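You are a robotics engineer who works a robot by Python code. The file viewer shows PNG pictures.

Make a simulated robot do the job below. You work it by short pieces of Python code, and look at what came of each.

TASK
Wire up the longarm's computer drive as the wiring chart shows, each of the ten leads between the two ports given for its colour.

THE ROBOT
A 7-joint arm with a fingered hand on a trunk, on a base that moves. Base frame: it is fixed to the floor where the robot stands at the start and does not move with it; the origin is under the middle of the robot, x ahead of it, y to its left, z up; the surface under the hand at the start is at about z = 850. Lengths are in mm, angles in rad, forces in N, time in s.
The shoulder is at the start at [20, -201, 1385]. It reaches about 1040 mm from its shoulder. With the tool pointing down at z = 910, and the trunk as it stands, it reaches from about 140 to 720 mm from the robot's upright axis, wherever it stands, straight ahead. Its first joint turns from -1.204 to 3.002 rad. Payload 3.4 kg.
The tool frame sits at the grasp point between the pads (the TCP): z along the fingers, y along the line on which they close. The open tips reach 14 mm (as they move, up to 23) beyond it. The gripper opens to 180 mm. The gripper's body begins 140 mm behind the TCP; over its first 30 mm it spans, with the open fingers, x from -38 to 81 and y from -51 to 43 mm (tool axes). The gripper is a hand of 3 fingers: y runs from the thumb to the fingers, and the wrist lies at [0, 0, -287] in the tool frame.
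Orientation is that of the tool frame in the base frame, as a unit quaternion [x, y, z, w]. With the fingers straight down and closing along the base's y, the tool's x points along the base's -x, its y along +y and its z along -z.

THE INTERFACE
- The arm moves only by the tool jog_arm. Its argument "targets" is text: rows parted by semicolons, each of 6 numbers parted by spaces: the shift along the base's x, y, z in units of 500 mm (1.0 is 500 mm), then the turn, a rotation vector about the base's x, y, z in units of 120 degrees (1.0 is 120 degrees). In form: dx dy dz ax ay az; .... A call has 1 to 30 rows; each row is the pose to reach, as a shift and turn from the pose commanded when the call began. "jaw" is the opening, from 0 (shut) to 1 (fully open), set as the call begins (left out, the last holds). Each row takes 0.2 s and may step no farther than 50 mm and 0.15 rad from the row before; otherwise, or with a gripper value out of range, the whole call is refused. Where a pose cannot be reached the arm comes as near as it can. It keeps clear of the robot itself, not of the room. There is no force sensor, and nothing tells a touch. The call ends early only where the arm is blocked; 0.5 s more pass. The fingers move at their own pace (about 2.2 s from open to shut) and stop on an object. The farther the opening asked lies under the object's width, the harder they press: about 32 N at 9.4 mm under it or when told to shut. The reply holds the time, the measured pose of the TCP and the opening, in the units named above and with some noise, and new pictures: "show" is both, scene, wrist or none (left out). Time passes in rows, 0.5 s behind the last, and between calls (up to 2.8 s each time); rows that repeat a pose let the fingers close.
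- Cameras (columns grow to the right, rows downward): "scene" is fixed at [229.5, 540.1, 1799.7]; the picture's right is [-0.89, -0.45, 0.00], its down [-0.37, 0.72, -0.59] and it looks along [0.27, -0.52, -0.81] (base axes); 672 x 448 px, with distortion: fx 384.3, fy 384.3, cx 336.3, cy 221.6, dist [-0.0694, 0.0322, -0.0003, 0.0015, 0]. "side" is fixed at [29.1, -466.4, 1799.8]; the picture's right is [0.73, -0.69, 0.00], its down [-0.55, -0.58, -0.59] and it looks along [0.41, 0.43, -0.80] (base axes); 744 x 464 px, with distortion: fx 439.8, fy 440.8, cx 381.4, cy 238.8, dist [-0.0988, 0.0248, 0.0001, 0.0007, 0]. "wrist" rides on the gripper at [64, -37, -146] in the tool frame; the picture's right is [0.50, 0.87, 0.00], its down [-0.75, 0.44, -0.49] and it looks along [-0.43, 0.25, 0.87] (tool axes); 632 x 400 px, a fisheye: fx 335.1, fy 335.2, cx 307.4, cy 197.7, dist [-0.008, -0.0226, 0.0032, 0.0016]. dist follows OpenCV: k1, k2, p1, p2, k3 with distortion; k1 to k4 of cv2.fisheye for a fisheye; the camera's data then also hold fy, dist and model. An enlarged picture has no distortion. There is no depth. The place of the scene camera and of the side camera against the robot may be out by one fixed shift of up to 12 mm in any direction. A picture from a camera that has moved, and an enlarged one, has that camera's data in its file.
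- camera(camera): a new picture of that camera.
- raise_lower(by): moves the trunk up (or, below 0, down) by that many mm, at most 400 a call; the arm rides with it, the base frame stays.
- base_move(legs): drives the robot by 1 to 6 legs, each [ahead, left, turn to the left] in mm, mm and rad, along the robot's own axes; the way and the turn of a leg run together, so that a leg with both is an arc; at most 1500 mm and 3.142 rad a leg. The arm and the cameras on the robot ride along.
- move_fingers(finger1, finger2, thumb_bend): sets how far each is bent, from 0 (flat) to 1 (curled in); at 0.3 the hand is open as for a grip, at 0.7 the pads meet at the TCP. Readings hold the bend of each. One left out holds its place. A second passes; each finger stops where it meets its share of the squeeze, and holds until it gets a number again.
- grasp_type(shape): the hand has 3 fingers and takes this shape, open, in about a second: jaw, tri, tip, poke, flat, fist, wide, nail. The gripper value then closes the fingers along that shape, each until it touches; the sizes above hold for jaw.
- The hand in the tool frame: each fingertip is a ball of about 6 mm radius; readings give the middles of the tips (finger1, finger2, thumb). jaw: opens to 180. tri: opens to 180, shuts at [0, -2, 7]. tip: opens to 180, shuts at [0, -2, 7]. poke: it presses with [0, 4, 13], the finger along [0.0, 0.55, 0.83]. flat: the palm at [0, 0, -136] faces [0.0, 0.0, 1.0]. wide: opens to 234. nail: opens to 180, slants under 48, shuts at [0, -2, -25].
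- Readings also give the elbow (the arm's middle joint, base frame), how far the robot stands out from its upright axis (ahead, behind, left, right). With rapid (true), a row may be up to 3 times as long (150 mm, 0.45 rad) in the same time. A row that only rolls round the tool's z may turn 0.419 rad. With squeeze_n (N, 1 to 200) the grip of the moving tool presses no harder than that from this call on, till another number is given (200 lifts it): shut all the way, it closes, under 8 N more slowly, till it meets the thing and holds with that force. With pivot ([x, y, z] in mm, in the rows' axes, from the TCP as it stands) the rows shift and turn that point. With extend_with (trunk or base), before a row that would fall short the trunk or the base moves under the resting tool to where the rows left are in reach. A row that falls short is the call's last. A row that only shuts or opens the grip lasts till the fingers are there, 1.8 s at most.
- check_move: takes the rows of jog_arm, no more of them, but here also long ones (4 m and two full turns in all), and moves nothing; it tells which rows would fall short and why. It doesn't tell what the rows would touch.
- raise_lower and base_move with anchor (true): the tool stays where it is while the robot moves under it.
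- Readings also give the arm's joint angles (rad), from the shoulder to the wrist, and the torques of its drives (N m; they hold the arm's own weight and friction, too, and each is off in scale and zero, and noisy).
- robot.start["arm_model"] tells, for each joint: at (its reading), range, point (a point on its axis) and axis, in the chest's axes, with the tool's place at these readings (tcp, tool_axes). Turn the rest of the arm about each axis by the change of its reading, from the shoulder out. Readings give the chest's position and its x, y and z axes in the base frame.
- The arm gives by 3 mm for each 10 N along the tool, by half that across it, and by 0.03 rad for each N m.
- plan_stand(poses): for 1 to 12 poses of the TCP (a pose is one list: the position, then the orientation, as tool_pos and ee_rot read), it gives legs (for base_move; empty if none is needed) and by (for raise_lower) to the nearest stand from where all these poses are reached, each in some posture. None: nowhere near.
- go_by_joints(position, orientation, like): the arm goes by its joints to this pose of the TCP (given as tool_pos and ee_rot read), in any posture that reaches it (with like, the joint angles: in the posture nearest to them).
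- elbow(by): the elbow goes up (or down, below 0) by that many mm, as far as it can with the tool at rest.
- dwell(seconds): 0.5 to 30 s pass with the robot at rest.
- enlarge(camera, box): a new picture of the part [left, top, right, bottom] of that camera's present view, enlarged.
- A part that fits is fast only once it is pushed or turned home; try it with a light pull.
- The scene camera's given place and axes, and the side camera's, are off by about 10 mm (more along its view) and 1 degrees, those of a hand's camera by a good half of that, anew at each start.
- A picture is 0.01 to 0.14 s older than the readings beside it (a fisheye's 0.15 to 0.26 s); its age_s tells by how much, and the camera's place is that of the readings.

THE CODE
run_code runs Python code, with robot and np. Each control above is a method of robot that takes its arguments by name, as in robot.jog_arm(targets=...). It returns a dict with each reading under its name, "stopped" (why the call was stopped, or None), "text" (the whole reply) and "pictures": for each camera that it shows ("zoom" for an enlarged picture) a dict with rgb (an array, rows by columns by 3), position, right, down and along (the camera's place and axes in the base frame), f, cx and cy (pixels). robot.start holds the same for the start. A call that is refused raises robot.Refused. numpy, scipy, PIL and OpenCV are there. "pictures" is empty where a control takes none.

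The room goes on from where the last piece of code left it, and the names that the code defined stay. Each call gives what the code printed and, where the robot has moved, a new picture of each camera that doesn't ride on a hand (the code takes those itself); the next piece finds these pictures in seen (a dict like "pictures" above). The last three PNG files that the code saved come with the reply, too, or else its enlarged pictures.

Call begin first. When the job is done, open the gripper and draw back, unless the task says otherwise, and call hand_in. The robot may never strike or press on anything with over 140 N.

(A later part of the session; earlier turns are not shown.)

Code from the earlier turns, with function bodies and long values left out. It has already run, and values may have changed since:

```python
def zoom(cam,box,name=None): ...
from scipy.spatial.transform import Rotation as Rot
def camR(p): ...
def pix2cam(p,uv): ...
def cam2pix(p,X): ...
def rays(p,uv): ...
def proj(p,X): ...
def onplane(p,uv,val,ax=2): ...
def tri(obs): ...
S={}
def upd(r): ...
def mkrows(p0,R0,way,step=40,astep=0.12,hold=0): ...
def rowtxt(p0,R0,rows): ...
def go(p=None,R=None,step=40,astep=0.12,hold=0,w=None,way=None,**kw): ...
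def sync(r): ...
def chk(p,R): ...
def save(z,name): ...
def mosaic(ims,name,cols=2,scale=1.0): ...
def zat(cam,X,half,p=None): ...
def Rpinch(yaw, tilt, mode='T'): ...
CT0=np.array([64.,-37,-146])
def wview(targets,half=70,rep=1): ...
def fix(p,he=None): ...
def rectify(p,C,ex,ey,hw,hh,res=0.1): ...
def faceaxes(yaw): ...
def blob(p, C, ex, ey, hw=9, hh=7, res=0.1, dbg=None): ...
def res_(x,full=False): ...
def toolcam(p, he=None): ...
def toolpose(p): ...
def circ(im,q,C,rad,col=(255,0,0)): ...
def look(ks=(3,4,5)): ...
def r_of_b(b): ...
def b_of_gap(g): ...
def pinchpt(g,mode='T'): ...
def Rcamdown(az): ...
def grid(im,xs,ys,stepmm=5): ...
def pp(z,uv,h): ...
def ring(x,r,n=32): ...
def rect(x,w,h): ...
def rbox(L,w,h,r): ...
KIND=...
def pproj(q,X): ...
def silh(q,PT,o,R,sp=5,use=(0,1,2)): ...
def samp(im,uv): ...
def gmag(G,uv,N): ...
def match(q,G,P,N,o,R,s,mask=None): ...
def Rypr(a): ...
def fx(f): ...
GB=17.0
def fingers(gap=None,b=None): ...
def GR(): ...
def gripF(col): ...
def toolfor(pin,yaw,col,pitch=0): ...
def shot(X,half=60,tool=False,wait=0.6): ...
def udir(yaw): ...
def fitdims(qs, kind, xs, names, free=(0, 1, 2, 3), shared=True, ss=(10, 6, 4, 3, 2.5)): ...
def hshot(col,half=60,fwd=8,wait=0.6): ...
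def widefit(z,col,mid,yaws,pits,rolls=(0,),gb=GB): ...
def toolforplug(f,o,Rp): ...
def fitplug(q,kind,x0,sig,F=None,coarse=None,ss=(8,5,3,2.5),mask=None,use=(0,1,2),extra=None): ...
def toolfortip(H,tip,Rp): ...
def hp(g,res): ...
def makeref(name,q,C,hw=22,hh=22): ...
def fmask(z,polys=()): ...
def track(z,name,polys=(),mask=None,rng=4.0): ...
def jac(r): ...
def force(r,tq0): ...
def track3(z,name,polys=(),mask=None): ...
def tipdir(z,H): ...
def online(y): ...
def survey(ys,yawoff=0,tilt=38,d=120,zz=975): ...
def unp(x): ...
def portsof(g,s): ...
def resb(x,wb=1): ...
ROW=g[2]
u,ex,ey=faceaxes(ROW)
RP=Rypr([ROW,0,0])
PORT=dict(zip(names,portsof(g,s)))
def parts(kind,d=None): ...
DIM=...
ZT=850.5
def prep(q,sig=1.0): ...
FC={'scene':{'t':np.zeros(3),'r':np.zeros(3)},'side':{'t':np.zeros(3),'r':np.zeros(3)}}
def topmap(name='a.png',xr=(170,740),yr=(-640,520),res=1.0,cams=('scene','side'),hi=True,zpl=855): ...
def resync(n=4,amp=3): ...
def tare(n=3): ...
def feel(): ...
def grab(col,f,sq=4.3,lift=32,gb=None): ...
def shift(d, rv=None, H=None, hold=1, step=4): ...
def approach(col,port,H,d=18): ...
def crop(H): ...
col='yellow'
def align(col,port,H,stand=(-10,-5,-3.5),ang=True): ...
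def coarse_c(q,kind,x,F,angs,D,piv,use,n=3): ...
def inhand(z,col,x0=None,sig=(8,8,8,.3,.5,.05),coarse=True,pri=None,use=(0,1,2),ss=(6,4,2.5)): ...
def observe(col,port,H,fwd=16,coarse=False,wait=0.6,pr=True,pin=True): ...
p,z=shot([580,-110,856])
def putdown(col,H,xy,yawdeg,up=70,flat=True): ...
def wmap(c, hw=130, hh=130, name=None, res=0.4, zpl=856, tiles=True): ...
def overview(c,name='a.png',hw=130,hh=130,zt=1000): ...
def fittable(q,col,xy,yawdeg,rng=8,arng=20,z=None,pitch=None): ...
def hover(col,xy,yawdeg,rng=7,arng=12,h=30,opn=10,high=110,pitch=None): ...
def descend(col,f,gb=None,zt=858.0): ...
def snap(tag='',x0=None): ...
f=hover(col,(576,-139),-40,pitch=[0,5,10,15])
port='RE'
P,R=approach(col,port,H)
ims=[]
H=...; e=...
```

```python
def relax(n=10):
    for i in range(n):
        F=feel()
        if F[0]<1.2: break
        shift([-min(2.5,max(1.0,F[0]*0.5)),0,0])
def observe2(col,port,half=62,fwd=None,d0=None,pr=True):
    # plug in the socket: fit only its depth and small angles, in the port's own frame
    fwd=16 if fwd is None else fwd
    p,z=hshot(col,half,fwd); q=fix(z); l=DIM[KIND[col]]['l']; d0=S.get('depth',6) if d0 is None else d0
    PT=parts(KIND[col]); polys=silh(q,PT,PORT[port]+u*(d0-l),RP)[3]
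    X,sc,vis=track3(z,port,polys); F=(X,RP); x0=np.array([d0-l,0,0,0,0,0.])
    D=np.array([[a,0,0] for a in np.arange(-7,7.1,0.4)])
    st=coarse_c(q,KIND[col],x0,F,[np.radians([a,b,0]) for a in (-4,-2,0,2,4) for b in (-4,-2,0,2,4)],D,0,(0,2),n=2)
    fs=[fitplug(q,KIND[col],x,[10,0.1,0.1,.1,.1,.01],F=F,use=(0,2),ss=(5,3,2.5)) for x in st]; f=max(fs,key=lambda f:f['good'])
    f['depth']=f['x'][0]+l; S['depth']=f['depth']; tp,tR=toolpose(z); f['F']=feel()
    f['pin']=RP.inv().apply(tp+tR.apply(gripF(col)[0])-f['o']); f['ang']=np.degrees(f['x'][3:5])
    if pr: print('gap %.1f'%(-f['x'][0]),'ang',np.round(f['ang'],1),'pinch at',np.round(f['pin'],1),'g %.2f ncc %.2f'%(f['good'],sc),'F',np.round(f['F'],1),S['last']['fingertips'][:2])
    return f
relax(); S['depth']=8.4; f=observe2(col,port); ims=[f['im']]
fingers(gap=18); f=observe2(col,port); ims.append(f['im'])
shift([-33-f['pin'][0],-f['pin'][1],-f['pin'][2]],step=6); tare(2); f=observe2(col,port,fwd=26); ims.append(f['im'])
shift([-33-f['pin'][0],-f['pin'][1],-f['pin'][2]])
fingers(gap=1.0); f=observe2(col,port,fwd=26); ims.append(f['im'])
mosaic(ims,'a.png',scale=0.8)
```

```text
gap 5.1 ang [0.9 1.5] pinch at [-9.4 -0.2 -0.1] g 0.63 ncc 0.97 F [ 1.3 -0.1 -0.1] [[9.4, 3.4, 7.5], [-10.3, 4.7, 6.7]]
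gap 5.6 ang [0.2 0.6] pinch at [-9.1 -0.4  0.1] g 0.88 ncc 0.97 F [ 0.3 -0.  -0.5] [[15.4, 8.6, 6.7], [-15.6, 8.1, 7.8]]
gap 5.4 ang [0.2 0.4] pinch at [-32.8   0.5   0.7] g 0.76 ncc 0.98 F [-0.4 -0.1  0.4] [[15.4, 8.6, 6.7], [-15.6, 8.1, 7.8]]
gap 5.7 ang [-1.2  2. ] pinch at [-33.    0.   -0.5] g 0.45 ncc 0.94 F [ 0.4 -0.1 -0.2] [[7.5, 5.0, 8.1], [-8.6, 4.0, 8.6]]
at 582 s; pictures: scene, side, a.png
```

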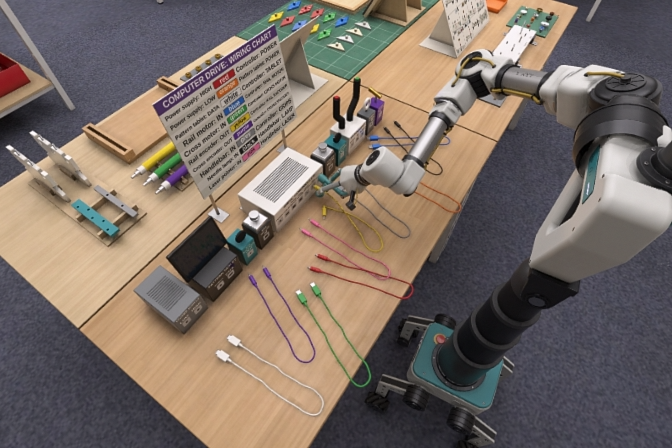

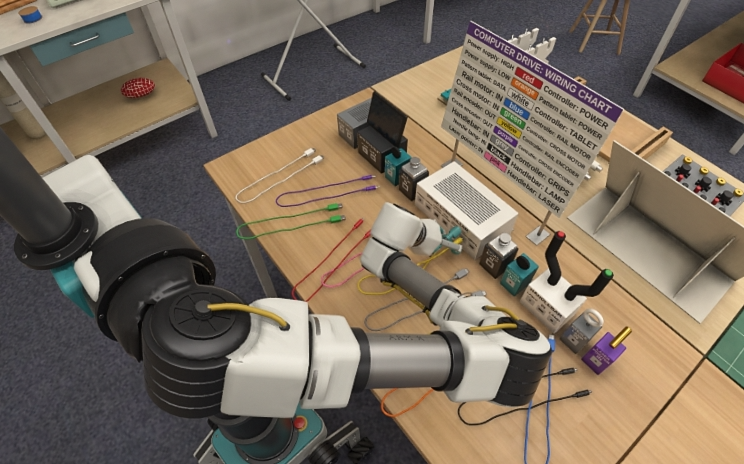

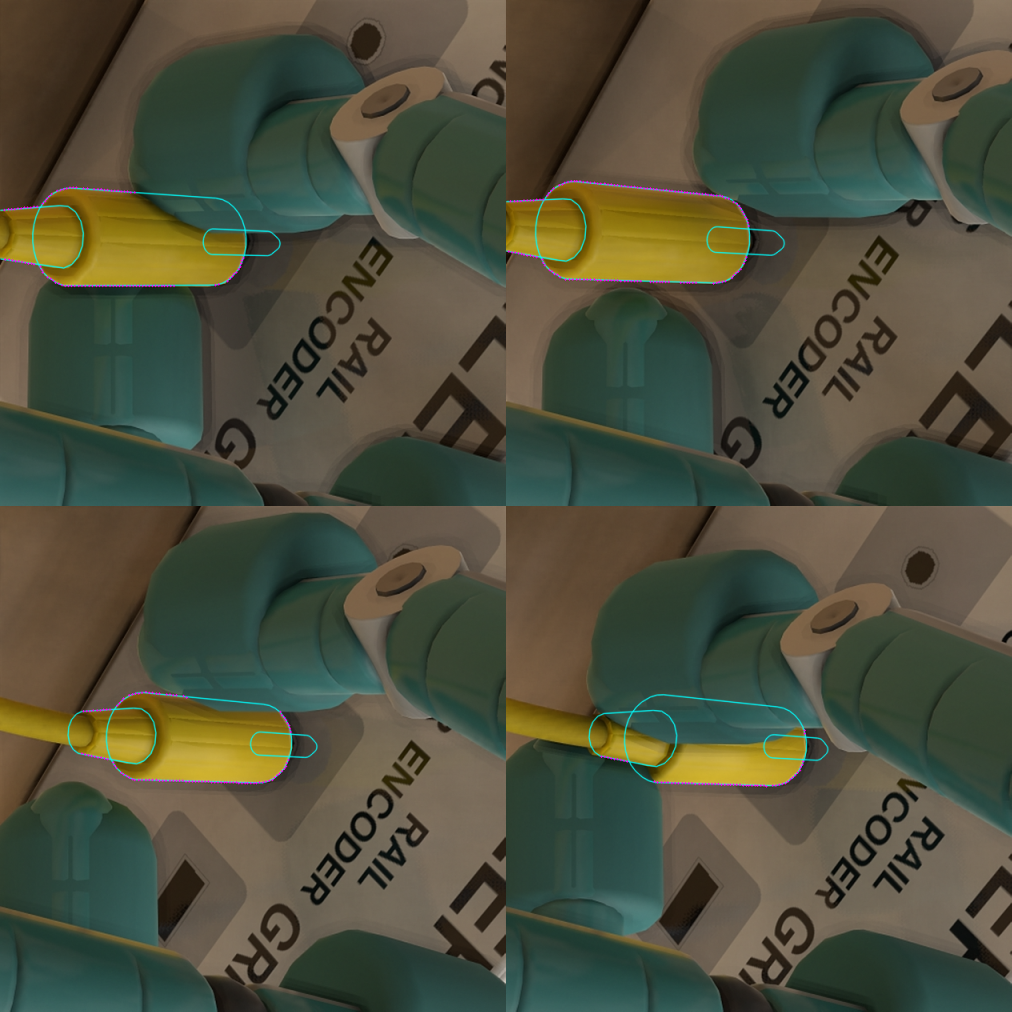

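```python
ims=[]
for i in range(24):
    shift([1.3,0,0]); f=observe2(col,port,fwd=24); ims.append(f['im'][130:480,0:500])
    if f['F'][0]>15 or abs(f['ang']).max()>7 or f['pin'][0]>-17: break
mosaic(ims[::max(1,len(ims)//5)][:5]+ims[-1:],'a.png',cols=3)
```

```text
gap 5.6 ang [-1.2  1.8] pinch at [-32.7   0.1  -0.4] g 0.44 ncc 0.93 F [ 0.8 -0.   0.7] [[7.9, 4.3, 7.8], [-8.6, 4.0, 8.6]]
gap 5.7 ang [-0.7  0.9] pinch at [-31.2  -0.2  -0.4] g 0.45 ncc 0.98 F [ 2.  -0.2  1.3] [[7.2, 3.7, 7.5], [-6.8, 3.2, 7.7]]
gap 5.8 ang [-1.   1.3] pinch at [-30.5   0.1  -0.4] g 0.45 ncc 0.97 F [2.5 0.2 1.2] [[6.9, 3.0, 7.2], [-8.2, 3.2, 7.7]]
gap 4.6 ang [0.2 3.9] pinch at [-29.4   0.3  -0.6] g 0.22 ncc 0.97 F [ 2.9 -0.1  1.8] [[5.8, 1.4, 6.6], [-7.5, 2.1, 6.9]]
gap 4.6 ang [-0.2  4.3] pinch at [-28.9   0.6  -0.7] g 0.22 ncc 0.98 F [3.2 0.2 1.8] [[5.8, 1.4, 6.6], [-7.5, 2.1, 6.9]]
gap 4.7 ang [0.3 3.3] pinch at [-27.7   0.9  -0.4] g 0.24 ncc 0.98 F [4.6 0.1 1.9] [[5.7, 0.8, 5.3], [-7.7, 1.2, 7.7]]
gap 6.2 ang [-0.5 -2.8] pinch at [-22.2   0.6   1.4] g 0.54 ncc 0.97 F [-1.1  0.1 -1.7] [[8.6, -1.5, 6.8], [-11.3, 3.1, 7.4]]
off [ 0.12  3.02 -1.55] [ 0. -0.  0.]
gap 4.8 ang [0.1 2.4] pinch at [-24.1   0.7  -0.7] g 0.51 ncc 0.97 F [1.7 0.4 0.8] [[3.8, -5.4, 5.3], [-6.6, -1.8, 6.3]]
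gap 1.1 ang [ 3.1 -0.4] pinch at [-27.5   0.8  -1. ] g 0.39 ncc 0.97 F [2.4 0.4 1.1] [[10.8, 7.0, 8.7], [-6.6, -2.0, 5.9]]
gap 4.6 ang [-0.1  2.9] pinch at [-21.2   0.7  -1.1] g 0.59 ncc 0.97 F [1.8 0.8 1.8] [[12.0, 14.1, 9.7], [-6.9, -2.5, 6.5]]
off [ 1.25  1.43 -3.05] [ 0. -0.  0.]
gap 4.6 ang [0.4 2.5] pinch at [-19.    0.6  -0.9] g 0.60 ncc 0.97 F [1.  0.  1.4] [[9.8, 0.1, 7.7], [-8.8, -2.2, 5.7]]
off [ 0.15  1.67 -2.95] [0. 0. 0.]
gap 4.4 ang [2.5 2.2] pinch at [-19.3   0.5  -0.9] g 0.25 ncc 0.97 F [ 3.2 -0.2  2.3] [[3.7, -6.1, 4.4], [-9.3, -1.7, 6.8]]
gap 4.8 ang [1.  2.2] pinch at [-17.2   0.7  -1.4] g 0.46 ncc 0.97 F [1.7 0.1 0.7] [[11.2, 8.6, 7.8], [-8.0, -2.9, 5.4]]
gap 4.9 ang [-0.9  2.2] pinch at [-15.7   0.8  -0.7] g 0.73 ncc 0.96 F [2.  0.7 1.2] [[11.2, 9.8, 8.9], [-7.9, -3.6, 5.5]]
at 601 s; pictures: scene, side, a.png
```

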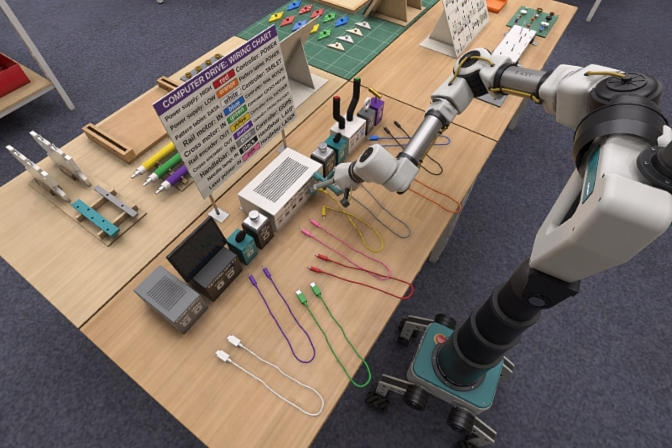

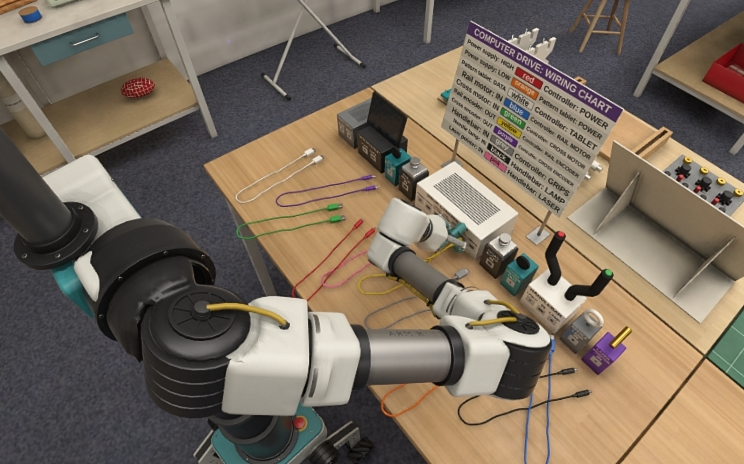

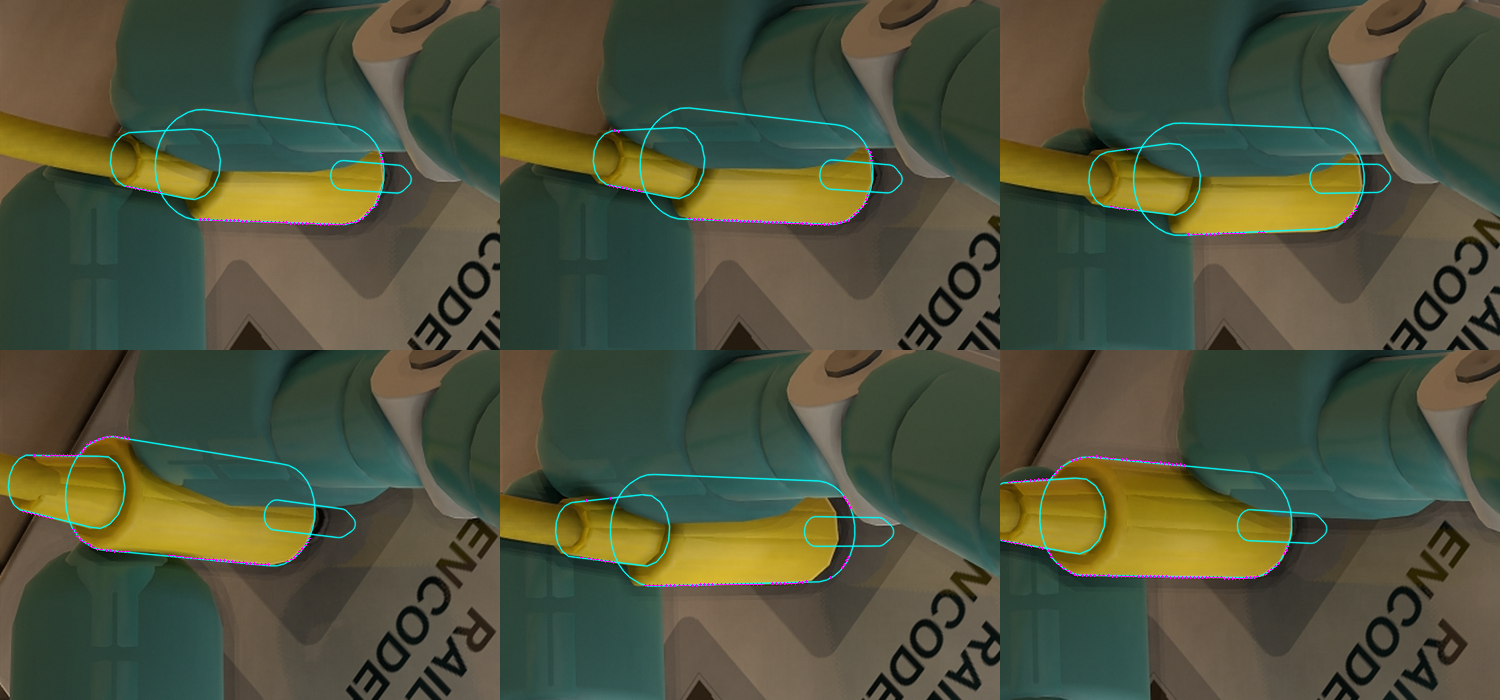

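```python
shift([-4,0,0]); fingers(gap=24); f=observe2(col,port,d0=8.5); save(f['im'],'a.png')
shift([-25,0,25],step=10); shift([-40,0,60],step=20)
def Rchuck(yaw,beta,top='T'):
    # tool axis pitched down by beta; the named finger on top
    uu=udir(yaw); up=np.array([0,0,1.]); z=np.cos(beta)*uu-np.sin(beta)*up; t=np.sin(beta)*uu+np.cos(beta)*up
    R=Rot.from_matrix(np.array([np.cross(-t,z),-t,z]).T)
    return R*Rot.from_rotvec([0,0,{'T':0,'1':-np.radians(120),'2':np.radians(120)}[top]])
for top in 'T12':
    for n in ('RE','LP','RENC','TDATA'):
        R=Rchuck(ROW,np.radians(22),top); print(top,n,R.apply(CT0).round(),chk(PORT[n]-35*u,R)[:260].split('\n')[0])
print(S['last']['joint angles'])
```

```text
gap 5.5 ang [-1. -0.] pinch at [-19.8   0.7   0.1] g 0.95 ncc 0.97 F [ 0.2 -0.1  0.1] [[19.2, 10.8, 8.0], [-20.5, 10.1, 6.4]]
T RE [-128.  -51.   89.] would fall short: row 1 (row 1: the arm would meet the robot's body; short by 17.0 mm and 0.489 rad; another posture of the arm reaches the last pose; with extend_with the robot looks for a place from which the rows are in reach)
T LP [-128.  -51.   89.] every row is in reach
T RENC [-128.  -51.   89.] would fall short: row 1 (row 1: the arm would meet the robot's body; short by 101.0 mm and 0.995 rad; another posture of the arm reaches the last pose; with extend_with the robot looks for a place from which the rows are in reach)
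T TDATA [-128.  -51.   89.] would fall short: row 1 (row 1: the arm would meet the robot's body; short by 135.0 mm and 1.082 rad; another posture of the arm reaches the last pose; with extend_with the robot looks for a place from which the rows are in reach)
1 RE [-114.   77.   89.] every row is in reach
1 LP [-114.   77.   89.] every row is in reach
1 RENC [-114.   77.   89.] every row is in reach
1 TDATA [-114.   77.   89.] every row is in reach
2 RE [-162.   17.  -14.] every row is in reach
2 LP [-162.   17.  -14.] every row is in reach
2 RENC [-162.   17.  -14.] every row is in reach
2 TDATA [-162.   17.  -14.] every row is in reach
[1.246, 0.74, -1.874, 2.232, 0.379, -1.478, 1.848]
at 607 s; pictures: scene, side, a.png
```

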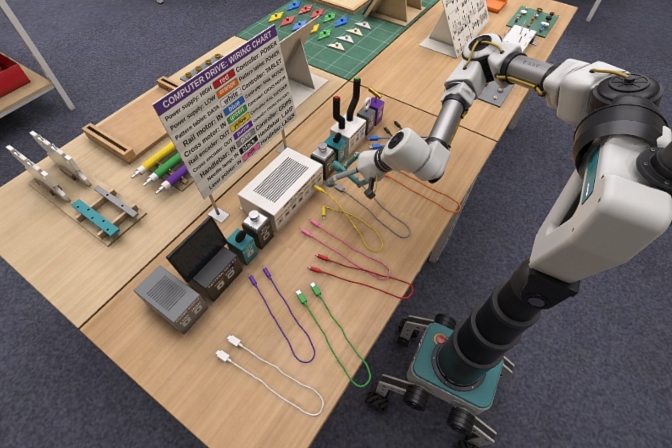

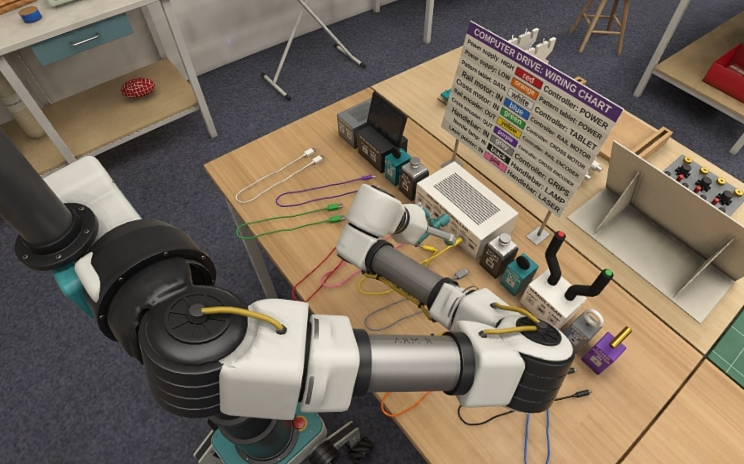

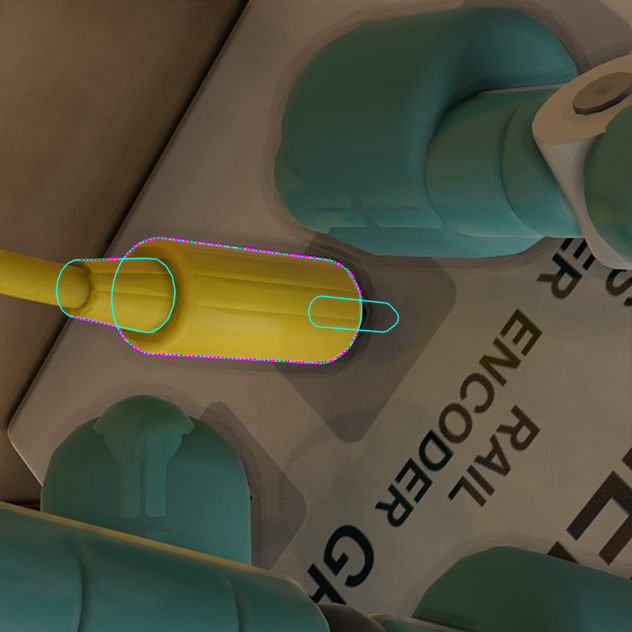

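```python
def chkway(way):
    r=robot.check_move(targets=rowtxt(S['p'],S['R'],[(np.array(p,float),R) for p,R in way])); return r['text'].split('\n')[0]
BETA=np.radians(20)
def tochuck(port,high=110,back=70):
    P=PORT[port]-back*u+[0,0,high]; Rm=Rpinch(ROW,np.radians(45),'T')
    way=[(P,Rm),(P,Rm*Rot.from_rotvec([0,0,-np.pi/2])),(P,Rm*Rot.from_rotvec([0,0,-np.pi*0.999])),(P,Rchuck(ROW,BETA,'T'))]
    t=chkway(way+[(PORT[port]-35*u,way[-1][1])]); print(t)
    if not t.startswith('every'): raise Exception('reach')
    return go(way=way,astep=0.14)
go(PORT[port]-80*u+[0,0,110])
robot.move_fingers(finger1=0.45,finger2=0.45); robot.move_fingers(thumb_bend=0.62); robot.move_fingers(finger1=0.62,finger2=0.62)
r=tochuck(port); print(r['joint angles'],r['elbow'],r['fingertips'])
r=go(w=30,hold=6); print(r['shape'],r['fingertips'])
go(PORT[port]-50*u+[0,0,45],step=15,hold=1); print(resync())
p,z=shot(PORT[port]-20*u,70); mosaic([p,z],'a.png')
```

```text
would fall short: row 3, 4, 5 (row 3: the arm would meet the robot's body; short by 0.0 mm and 0.384 rad; another posture of the arm reaches the last pose; with extend_with the robot looks for a place from which the rows are in reach)
Traceback (most recent call last):
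  File "code55", line 13, in <module>
    r=tochuck(port); print(r['joint angles'],r['elbow'],r['fingertips'])
  File "code55", line 9, in tochuck
    if not t.startswith('every'): raise Exception('reach')
                                  ^^^^^^^^^^^^^^^^^^^^^^^^
Exception: reach
at 613 s; pictures: scene, side
```

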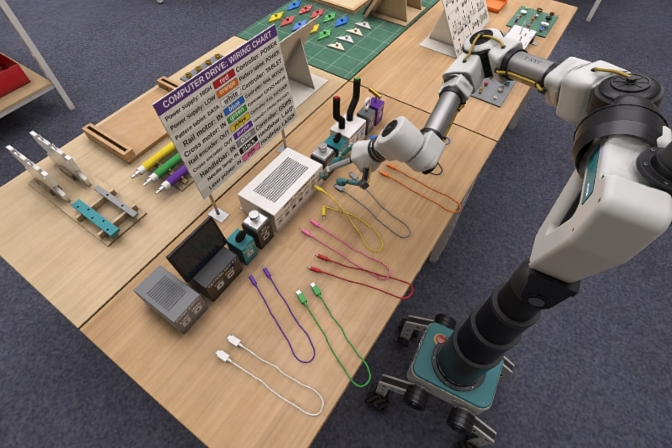

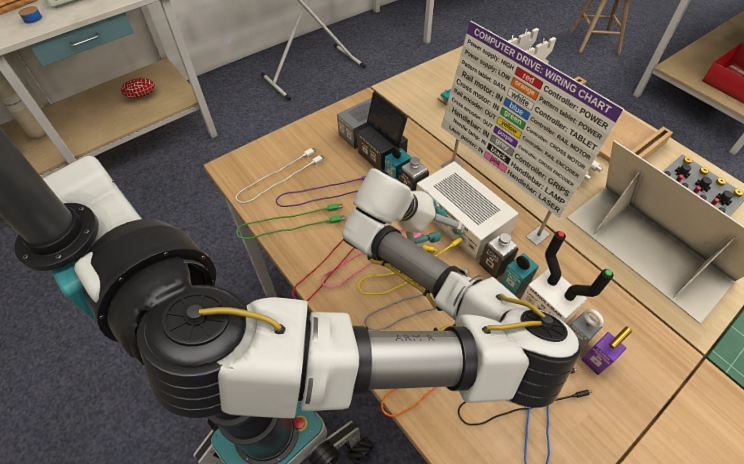

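```python
def chuckway(X,high=110,back=70):
    P=X-back*u+[0,0,high]; Rm=Rpinch(ROW,np.radians(45),'T')
    return [(P,Rm),(P,Rm*Rot.from_rotvec([0,0,-np.pi/2])),(P,Rm*Rot.from_rotvec([0,0,-np.pi*0.999])),(P,Rchuck(ROW,BETA,'T')),(X-60*u,Rchuck(ROW,BETA,'T')),(X-25*u,Rchuck(ROW,BETA,'T'))]
for x in (630,680,730,780,830):
    row=[]
    for y in (100,0,-100,-200,-300,-400,-500,-600):
        t=chkway(chuckway(np.array([x,y,890.]))); row.append('ok ' if t.startswith('every') else ('bod' if 'body' in t[:90] else t[17:50]))
    print(x,row)
```

```text
630 ['bod', 'bod', 'bod', 'bod', 'ok ', 'ok ', 'ok ', 'ok ']
680 [' row 3, 4, 5, 6 (row 3: joint 2, ', 'bod', 'bod', 'bod', 'ok ', 'ok ', 'ok ', 'ok ']
730 [' row 3, 4, 5, 6 (row 3: joint 2, ', ' row 3, 4, 5, 6 (row 3: joint 2, ', ' row 3, 4, 5, 6 (row 3: joint 2, ', 'bod', 'ok ', 'ok ', 'ok ', 'ok ']
780 [' row 3, 4, 5, 6 (row 3: joint 2, ', ' row 3, 4, 5, 6 (row 3: joint 2, ', ' row 3, 4, 5, 6 (row 3: joint 2, ', 'bod', 'ok ', 'ok ', 'ok ', 'ok ']
830 [' row 3, 4, 5, 6 (row 3: joint 2, ', ' row 3, 4, 5, 6 (row 3: joint 2, ', ' row 3, 4, 5, 6 (row 3: joint 2, ', 'ok ', 'ok ', 'ok ', 'ok ', 'ok ']
at 613 s; pictures: scene, side
```

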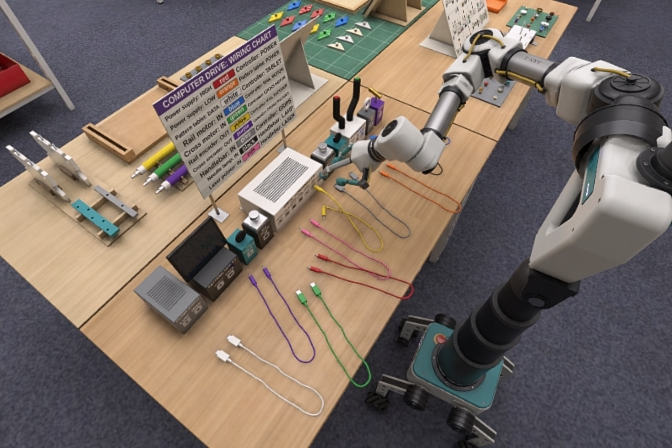

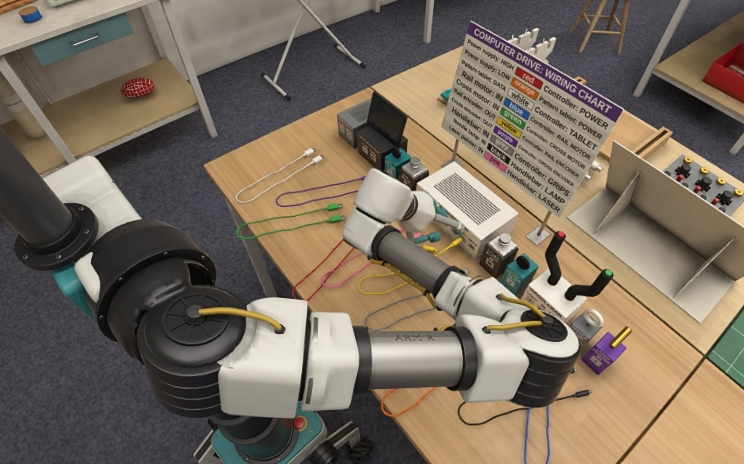

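```python
sd=fix(robot.start['pictures']['side'],FC['side']); print(onplane(sd,[(213,137),(288,97),(362,64),(272,302),(28,170)],0))
r=robot.base_move(legs=[[0,260,0]]); upd(r); print(r['text']); print({k:v for k,v in r['pictures']['scene'].items() if k!='rgb'})
sync(r); print(resync())
```

```text
[[ 759.47 1779.46    0.  ]
 [1342.92 1782.58    0.  ]
 [1977.49 1734.51    0.  ]
 [ 355.89  575.67    0.  ]
 [-226.08 2347.92    0.  ]]
time: 615.4
tool_pos: [577.3, 154.7, 1002.0]
ee_rot: [0.711, 0.622, 0.216, 0.248]
width: 27.5
shape: fingers
bend: [0.62, 0.62, 0.62]
fingertips: [[20.4, 12.7, 8.3], [-21.3, 12.2, 6.7], [0.0, -24.1, 6.7]]
joint angles: [1.285, 0.745, -1.829, 2.22, 0.449, -1.468, 1.801]
joint torques: [16.7, 2.69, 8.06, 1.54, -1.46, -0.22, 0.02]
elbow: [312.9, -180.0, 1279.9]
trunk travel left (down, up): [-478.0, 64.0]
robot x, y, heading: [-2.0, 253.4, 0.002]
stands out: [603.0, 270.0, 259.0, 509.0]
chest position: [3.7, 266.1, 1370.7]
chest axes: [[1.0, 0.0012, -0.0047], [-0.0012, 1.0, -0.0049], [0.0046, 0.0049, 1.0]]
{'position': array([ 229.5,  540.1, 1799.7]), 'right': array([-0.89, -0.45,  0.  ]), 'down': array([-0.37,  0.72, -0.59]), 'along': array([ 0.27, -0.52, -0.81]), 'f': 384.3, 'cx': 336.3, 'cy': 221.6, 'fy': 384.3, 'dist': array([-0.07,  0.03, -0.  ,  0.  ,  0.  ]), 'model': 'radial', 'age_s': 0.022}
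[-1.55 -2.41 -0.61]
at 621 s; pictures: scene, side
```

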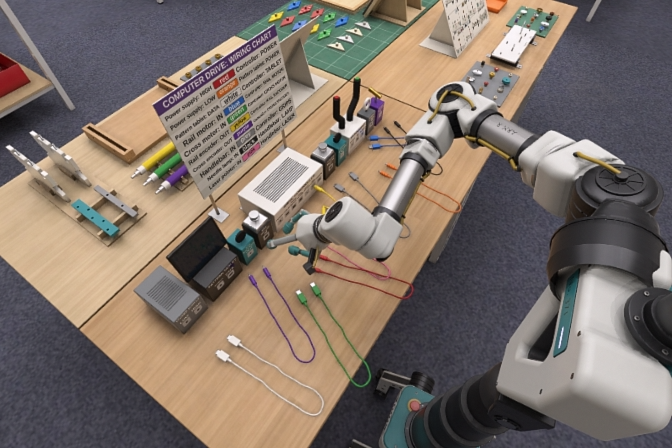

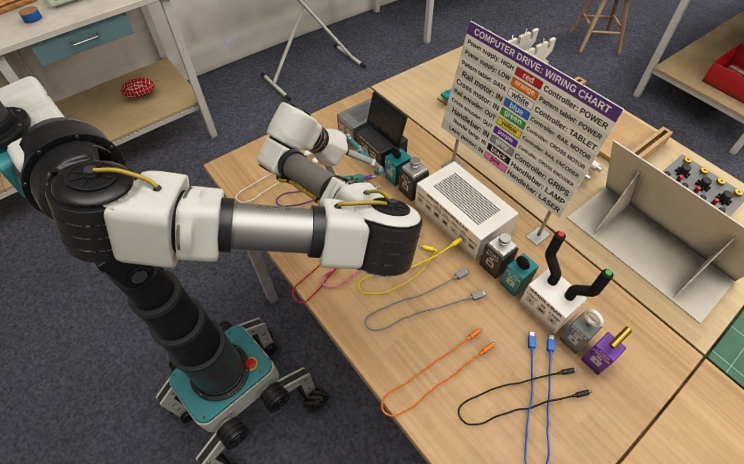

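```python
def tochuck(port):
    way=chuckway(PORT[port]); t=chkway(way)
    if not t.startswith('every'): print(t); raise Exception('reach')
    return go(way=way[:4],astep=0.14)
go(PORT[port]-80*u+[0,0,110])
r=tochuck(port); print(r['joint angles'],r['elbow'],r['fingertips'])
r=go(w=30,hold=6); print(r['shape'],r['fingertips'])
r=go(PORT[port]-55*u+[0,0,45],step=15,hold=1); print(resync(),r['joint angles'],r['elbow'])
p,z=shot(PORT[port]-15*u,70); mosaic([p,z,rectify(fix(z),PORT[port],ex,ey,45,25,0.15)[0]],'a.png')
```

```text
off [ 0.24 -4.33 -0.53] [ 0. -0.  0.]
off [ 0.49 -5.36 -0.83] [ 0.    0.   -0.01]
[1.246, 1.319, -2.178, 1.991, -0.679, -0.963, -0.871] [130.5, -303.3, 1314.4] [[20.4, 12.7, 8.3], [-22.4, 11.9, 7.3], [0.0, -24.1, 6.7]]
off [ 0.59 -4.06 -0.63] [ 0.  0. -0.]
tip [[19.1, 10.3, 7.1], [-17.7, 11.6, 7.1], [0.1, -21.1, 7.4]]
off [ 0.98 -6.27  0.17] [ 0.  0. -0.]
[-0.12 -3.69 -0.65] [1.138, 1.194, -2.166, 1.796, -0.752, -0.974, -0.721] [166.4, -285.5, 1283.2]
at 635 s; pictures: scene, side, a.png
```

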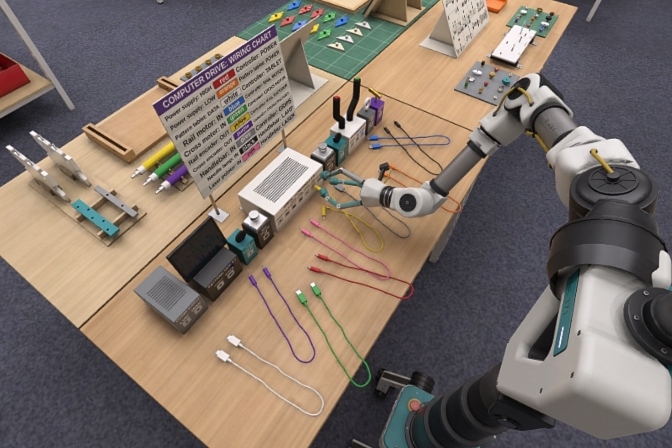

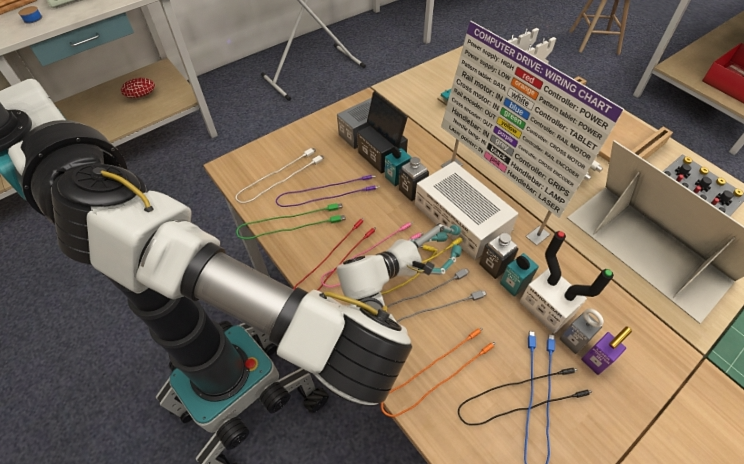

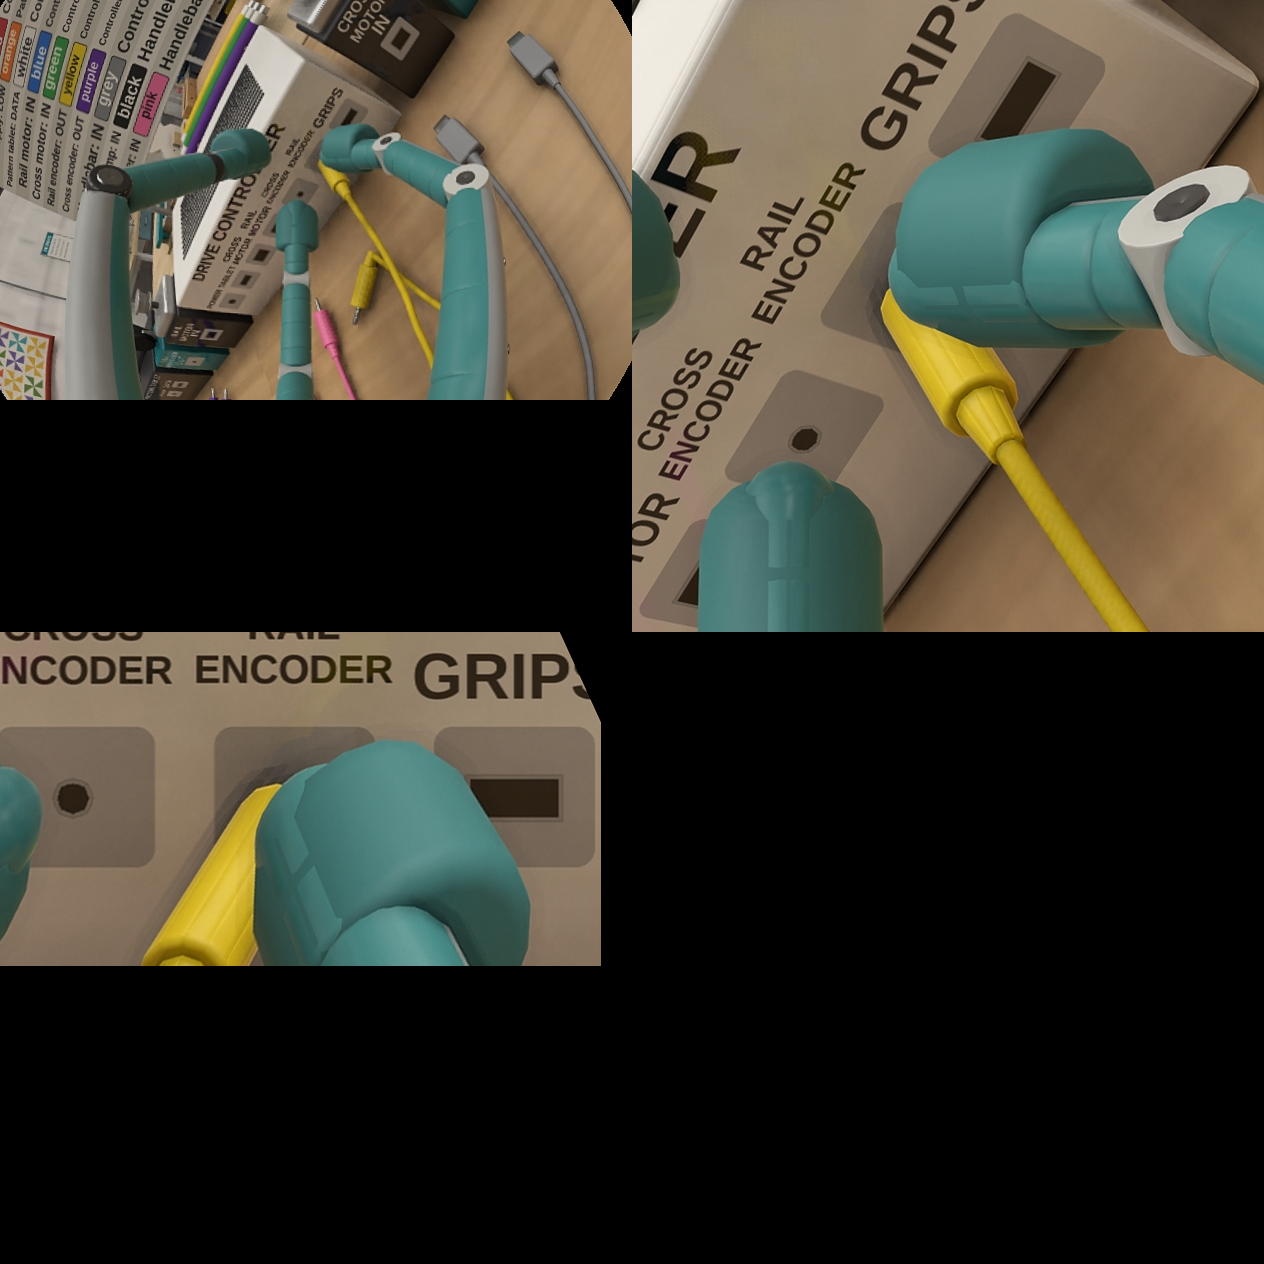

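```python
def observe2(col,port,ref=None,half=62,d0=None,pr=True,rng=7):
    l=DIM[KIND[col]]['l']; d0=S.get('depth',6) if d0 is None else d0
    p,z=shot(PORT[port]-14*u+[0,0,2],half); q=fix(z); ref=gripF(col)[0] if ref is None else ref
    PT=parts(KIND[col]); polys=silh(q,PT,PORT[port]+u*(d0-l),RP)[3]
    X,sc,vis=track3(z,port,polys); F=(X,RP); x0=np.array([d0-l,0,0,0,0,0.])
    D=np.array([[a,0,0] for a in np.arange(-rng,rng+.1,0.4) if a+d0-l<0.8])
    st=coarse_c(q,KIND[col],x0,F,[np.radians([a,b,0]) for a in (-4,-2,0,2,4) for b in (-4,-2,0,2,4)],D,0,(0,2),n=2)
    fs=[fitplug(q,KIND[col],x,[10,0.1,0.1,.1,.1,.01],F=F,use=(0,2),ss=(5,3,2.5)) for x in st+[x0]]; f=max(fs,key=lambda f:f['good'])
    f['depth']=f['x'][0]+l; S['depth']=f['depth']; tp,tR=toolpose(z); f['F']=feel(); f['z']=z; f['gap']=-f['x'][0]
    f['pin']=RP.inv().apply(tp+tR.apply(ref)-f['o']); f['ang']=np.degrees(f['x'][3:5]); f['ncc']=sc
    if pr: print('gap %.1f'%(-f['x'][0]),'ang',np.round(f['ang'],1),'hand at',np.round(f['pin'],1),'g %.2f ncc %.2f'%(f['good'],sc),'F',np.round(f['F'],1),'w',S['last']['width'])
    return f
CH=np.array([0,0,7.]); Rc=Rchuck(ROW,BETA,'T')
go(PORT[port]-(5.5+38)*u+[0,0,25]-Rc.apply(CH),Rc,step=10); go(S['p']+[0,0,-25],step=6,hold=1); tare(2)
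f=observe2(col,port,CH); ims=[f['im']]
shift([-35.5-f['pin'][0],-f['pin'][1],-f['pin'][2]]); f=observe2(col,port,CH); tare(2)
go(w=0,hold=8,squeeze_n=12); f=observe2(col,port,CH); ims.append(f['im']); print(S['last']['fingertips'])
mosaic(ims,'a.png')
```

```text
gap 5.7 ang [-1.7  0.1] hand at [-36.9  -0.1   0.4] g 0.74 ncc 0.97 F [-0.  -0.   0.1] w 30.9
gap 5.6 ang [-1.9  0.1] hand at [-36.6   0.1  -0.2] g 0.66 ncc 0.97 F [0.5 0.1 0. ] w 30.9
gap 7.8 ang [ 3.6 -0.8] hand at [-33.6   0.9   0.9] g 0.25 ncc 0.98 F [-0.4 -0.8 -2.8] w 2.3
[[6.5, 1.8, 5.7], [-5.9, 0.8, 6.0], [0.3, -2.7, 4.7]]
at 645 s; pictures: scene, side, a.png
```

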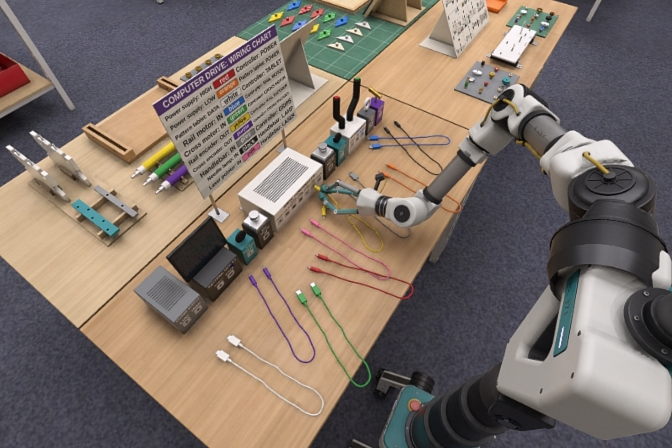

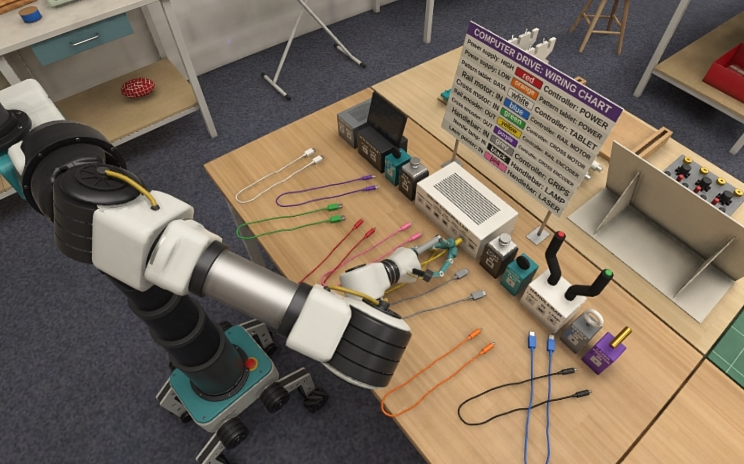

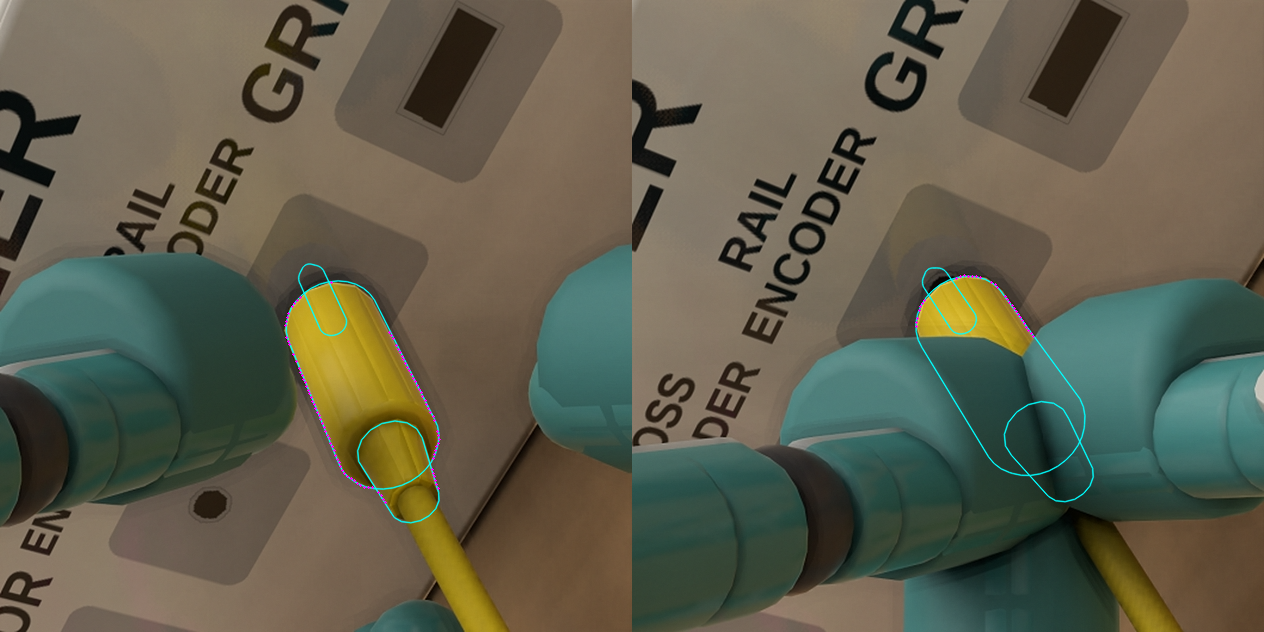

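```python
ims=[]; P0=S['p'].copy()
for i in range(24):
    F=feel(); shift([1.0 if i else 0,-np.clip(0.3*F[1],-.6,.6),-np.clip(0.3*F[2],-.9,.9)]); f=observe2(col,port,CH,rng=3); ims.append(f['im'][150:550,100:600])
    print('    cmd',RP.inv().apply(S['p']-P0).round(1),'meas',RP.inv().apply(np.array(S['last']['tool_pos'])-P0).round(1),S['last']['fingertips'])
    if f['F'][0]>15 or (S['p']-P0)@u>17: break
mosaic(ims[::max(1,len(ims)//5)][:5]+ims[-1:],'a.png',cols=3)
```

```text
gap 7.7 ang [ 3.4 -0.8] hand at [-33.6   0.9   0.9] g 0.26 ncc 0.97 F [-0.3 -0.7 -2.6] w 2.3
    cmd [-0.   0.2  0.8] meas [0.8 1.7 0.3] [[6.5, 1.8, 5.7], [-5.9, 0.8, 6.0], [0.3, -2.7, 4.7]]
gap 7.5 ang [ 2. -3.] hand at [-34.    0.8   1.7] g 0.26 ncc 0.97 F [ 1.3 -0.6 -2. ] w 1.4
    cmd [1.  0.4 1.6] meas [1.4 0.9 0.6] [[6.5, 1.8, 5.7], [-5.9, 0.8, 6.0], [0.1, -1.3, 4.9]]
gap 7.9 ang [4.  1.9] hand at [-33.4   1.    2.2] g 0.29 ncc 0.97 F [ 2.9  0.2 -1.1] w 1.4
    cmd [2.  0.6 2.2] meas [1.5 1.1 1.1] [[6.5, 1.8, 5.7], [-5.9, 0.8, 6.0], [0.1, -1.3, 4.9]]
gap 7.8 ang [4.1 1.5] hand at [-33.5   0.8   2.5] g 0.28 ncc 0.97 F [ 3.2 -0.3 -0.6] w 1.4
    cmd [3.  0.6 2.5] meas [0.9 0.8 2.9] [[5.8, 2.0, 5.4], [-5.9, 0.8, 6.0], [0.1, -1.3, 4.9]]
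off [-2.97  0.42  0.27] [ 0.  0. -0.]
gap 7.8 ang [4.2 2.2] hand at [-33.1   0.9   2.6] g 0.28 ncc 0.97 F [ 5.2  0.1 -1.1] w 1.4
    cmd [4.  0.7 2.7] meas [1.  0.9 3. ] [[5.8, 2.0, 5.4], [-6.2, 1.6, 5.2], [0.1, -1.3, 4.9]]
gap 7.3 ang [ 3.7 -4.6] hand at [-31.4   0.9   4.4] g 0.17 ncc 0.96 F [ 4.  -1.  -3.1] w 0.0
    cmd [5.  0.6 3. ] meas [ 3.4 -0.2  4. ] [[5.9, -0.4, 6.2], [-5.9, 0.6, 6.0], [0.1, 0.0, 6.4]]
gap 7.1 ang [ 0.9 -7. ] hand at [-31.8   1.2   4.8] g 0.19 ncc 0.96 F [ 5.9 -0.2 -2.9] w 0.0
    cmd [6.  0.9 3.9] meas [3.5 0.1 4.3] [[6.3, 1.1, 5.7], [-4.8, 1.3, 5.6], [-0.2, -0.4, 5.8]]
off [-3.39 -0.38 -0.3 ] [ 0.    0.01 -0.  ]
gap 7.5 ang [ 3.7 -3.5] hand at [-30.9   1.3   5. ] g 0.18 ncc 0.97 F [ 8.6 -0.4 -3.2] w 0.0
    cmd [7.  1.  4.8] meas [3.7 0.1 4.5] [[6.3, 1.1, 5.7], [-4.8, 1.3, 5.6], [-0.5, -0.4, 6.1]]
off [-3.59  0.8  -0.4 ] [ 0.    0.01 -0.  ]
gap 7.6 ang [ 5.7 -0.7] hand at [-30.6   1.3   5.1] g 0.19 ncc 0.97 F [ 8.9 -0.2 -2.4] w 0.0
    cmd [8.  1.1 5.7] meas [4.4 1.8 5.7] [[6.3, 1.1, 5.7], [-5.3, 1.8, 6.9], [-0.5, -0.4, 6.1]]
off [-4.9  -0.55 -0.62] [-0.   -0.    0.01]
gap 7.7 ang [2.1 0.8] hand at [-31.1   1.8   6.1] g 0.22 ncc 0.97 F [10.8  0.8 -2.4] w 0.0
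    cmd [9.  1.2 6.4] meas [4.1 0.3 5.8] [[6.3, 1.1, 5.7], [-5.3, 1.8, 6.9], [-0.5, -0.4, 6.1]]
off [-5.77 -0.02 -0.85] [-0.   -0.    0.01]
gap 7.5 ang [2.4 2.1] hand at [-30.6   1.9   6.4] g 0.23 ncc 0.98 F [11.3  0.3 -1.8] w 0.0
    cmd [10.   0.9  7.1] meas [4.6 0.4 6.2] [[6.3, 1.1, 5.7], [-4.9, 2.9, 7.4], [-1.0, 1.2, 5.4]]
off [-6.45  0.07 -1.38] [-0.    0.    0.01]
gap 7.2 ang [2.4 2.1] hand at [-30.6   1.8   6.6] g 0.22 ncc 0.97 F [12.4 -0.3 -2. ] w 0.0
    cmd [11.   0.9  7.7] meas [5.6 1.5 7. ] [[6.4, 2.2, 5.9], [-4.9, 2.9, 7.4], [-1.0, 1.2, 5.4]]
off [-5.96  1.28 -0.88] [-0.    0.    0.01]
gap 6.6 ang [0.6 0.1] hand at [-30.9   1.9   7.1] g 0.22 ncc 0.97 F [13.9  0.2 -2.3] w 0.0
    cmd [12.   1.   8.3] meas [5.9 1.6 7.5] [[6.4, 2.2, 5.9], [-4.9, 2.9, 7.4], [-1.0, 1.2, 5.4]]
off [-6.84  1.34 -2.18] [-0.    0.    0.01]
gap 6.1 ang [0.4 0.1] hand at [-31.1   1.8   7.5] g 0.22 ncc 0.98 F [14.7 -0.2 -2.2] w 0.0
    cmd [13.   0.9  9. ] meas [6.1 1.4 6.9] [[6.4, 2.2, 5.9], [-4.9, 2.9, 7.4], [-0.4, 1.1, 6.4]]
off [-7.75  1.68 -2.45] [-0.    0.    0.01]
gap 5.2 ang [-1.4  3.1] hand at [-31.1   1.9   7.9] g 0.19 ncc 0.95 F [15.5  0.2 -2.3] w 0.0
    cmd [14.   1.   9.6] meas [6.3 1.8 7.4] [[6.4, 2.2, 5.9], [-4.9, 2.9, 7.4], [-0.4, 1.1, 6.4]]
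at 666 s; pictures: scene, side, a.png
```

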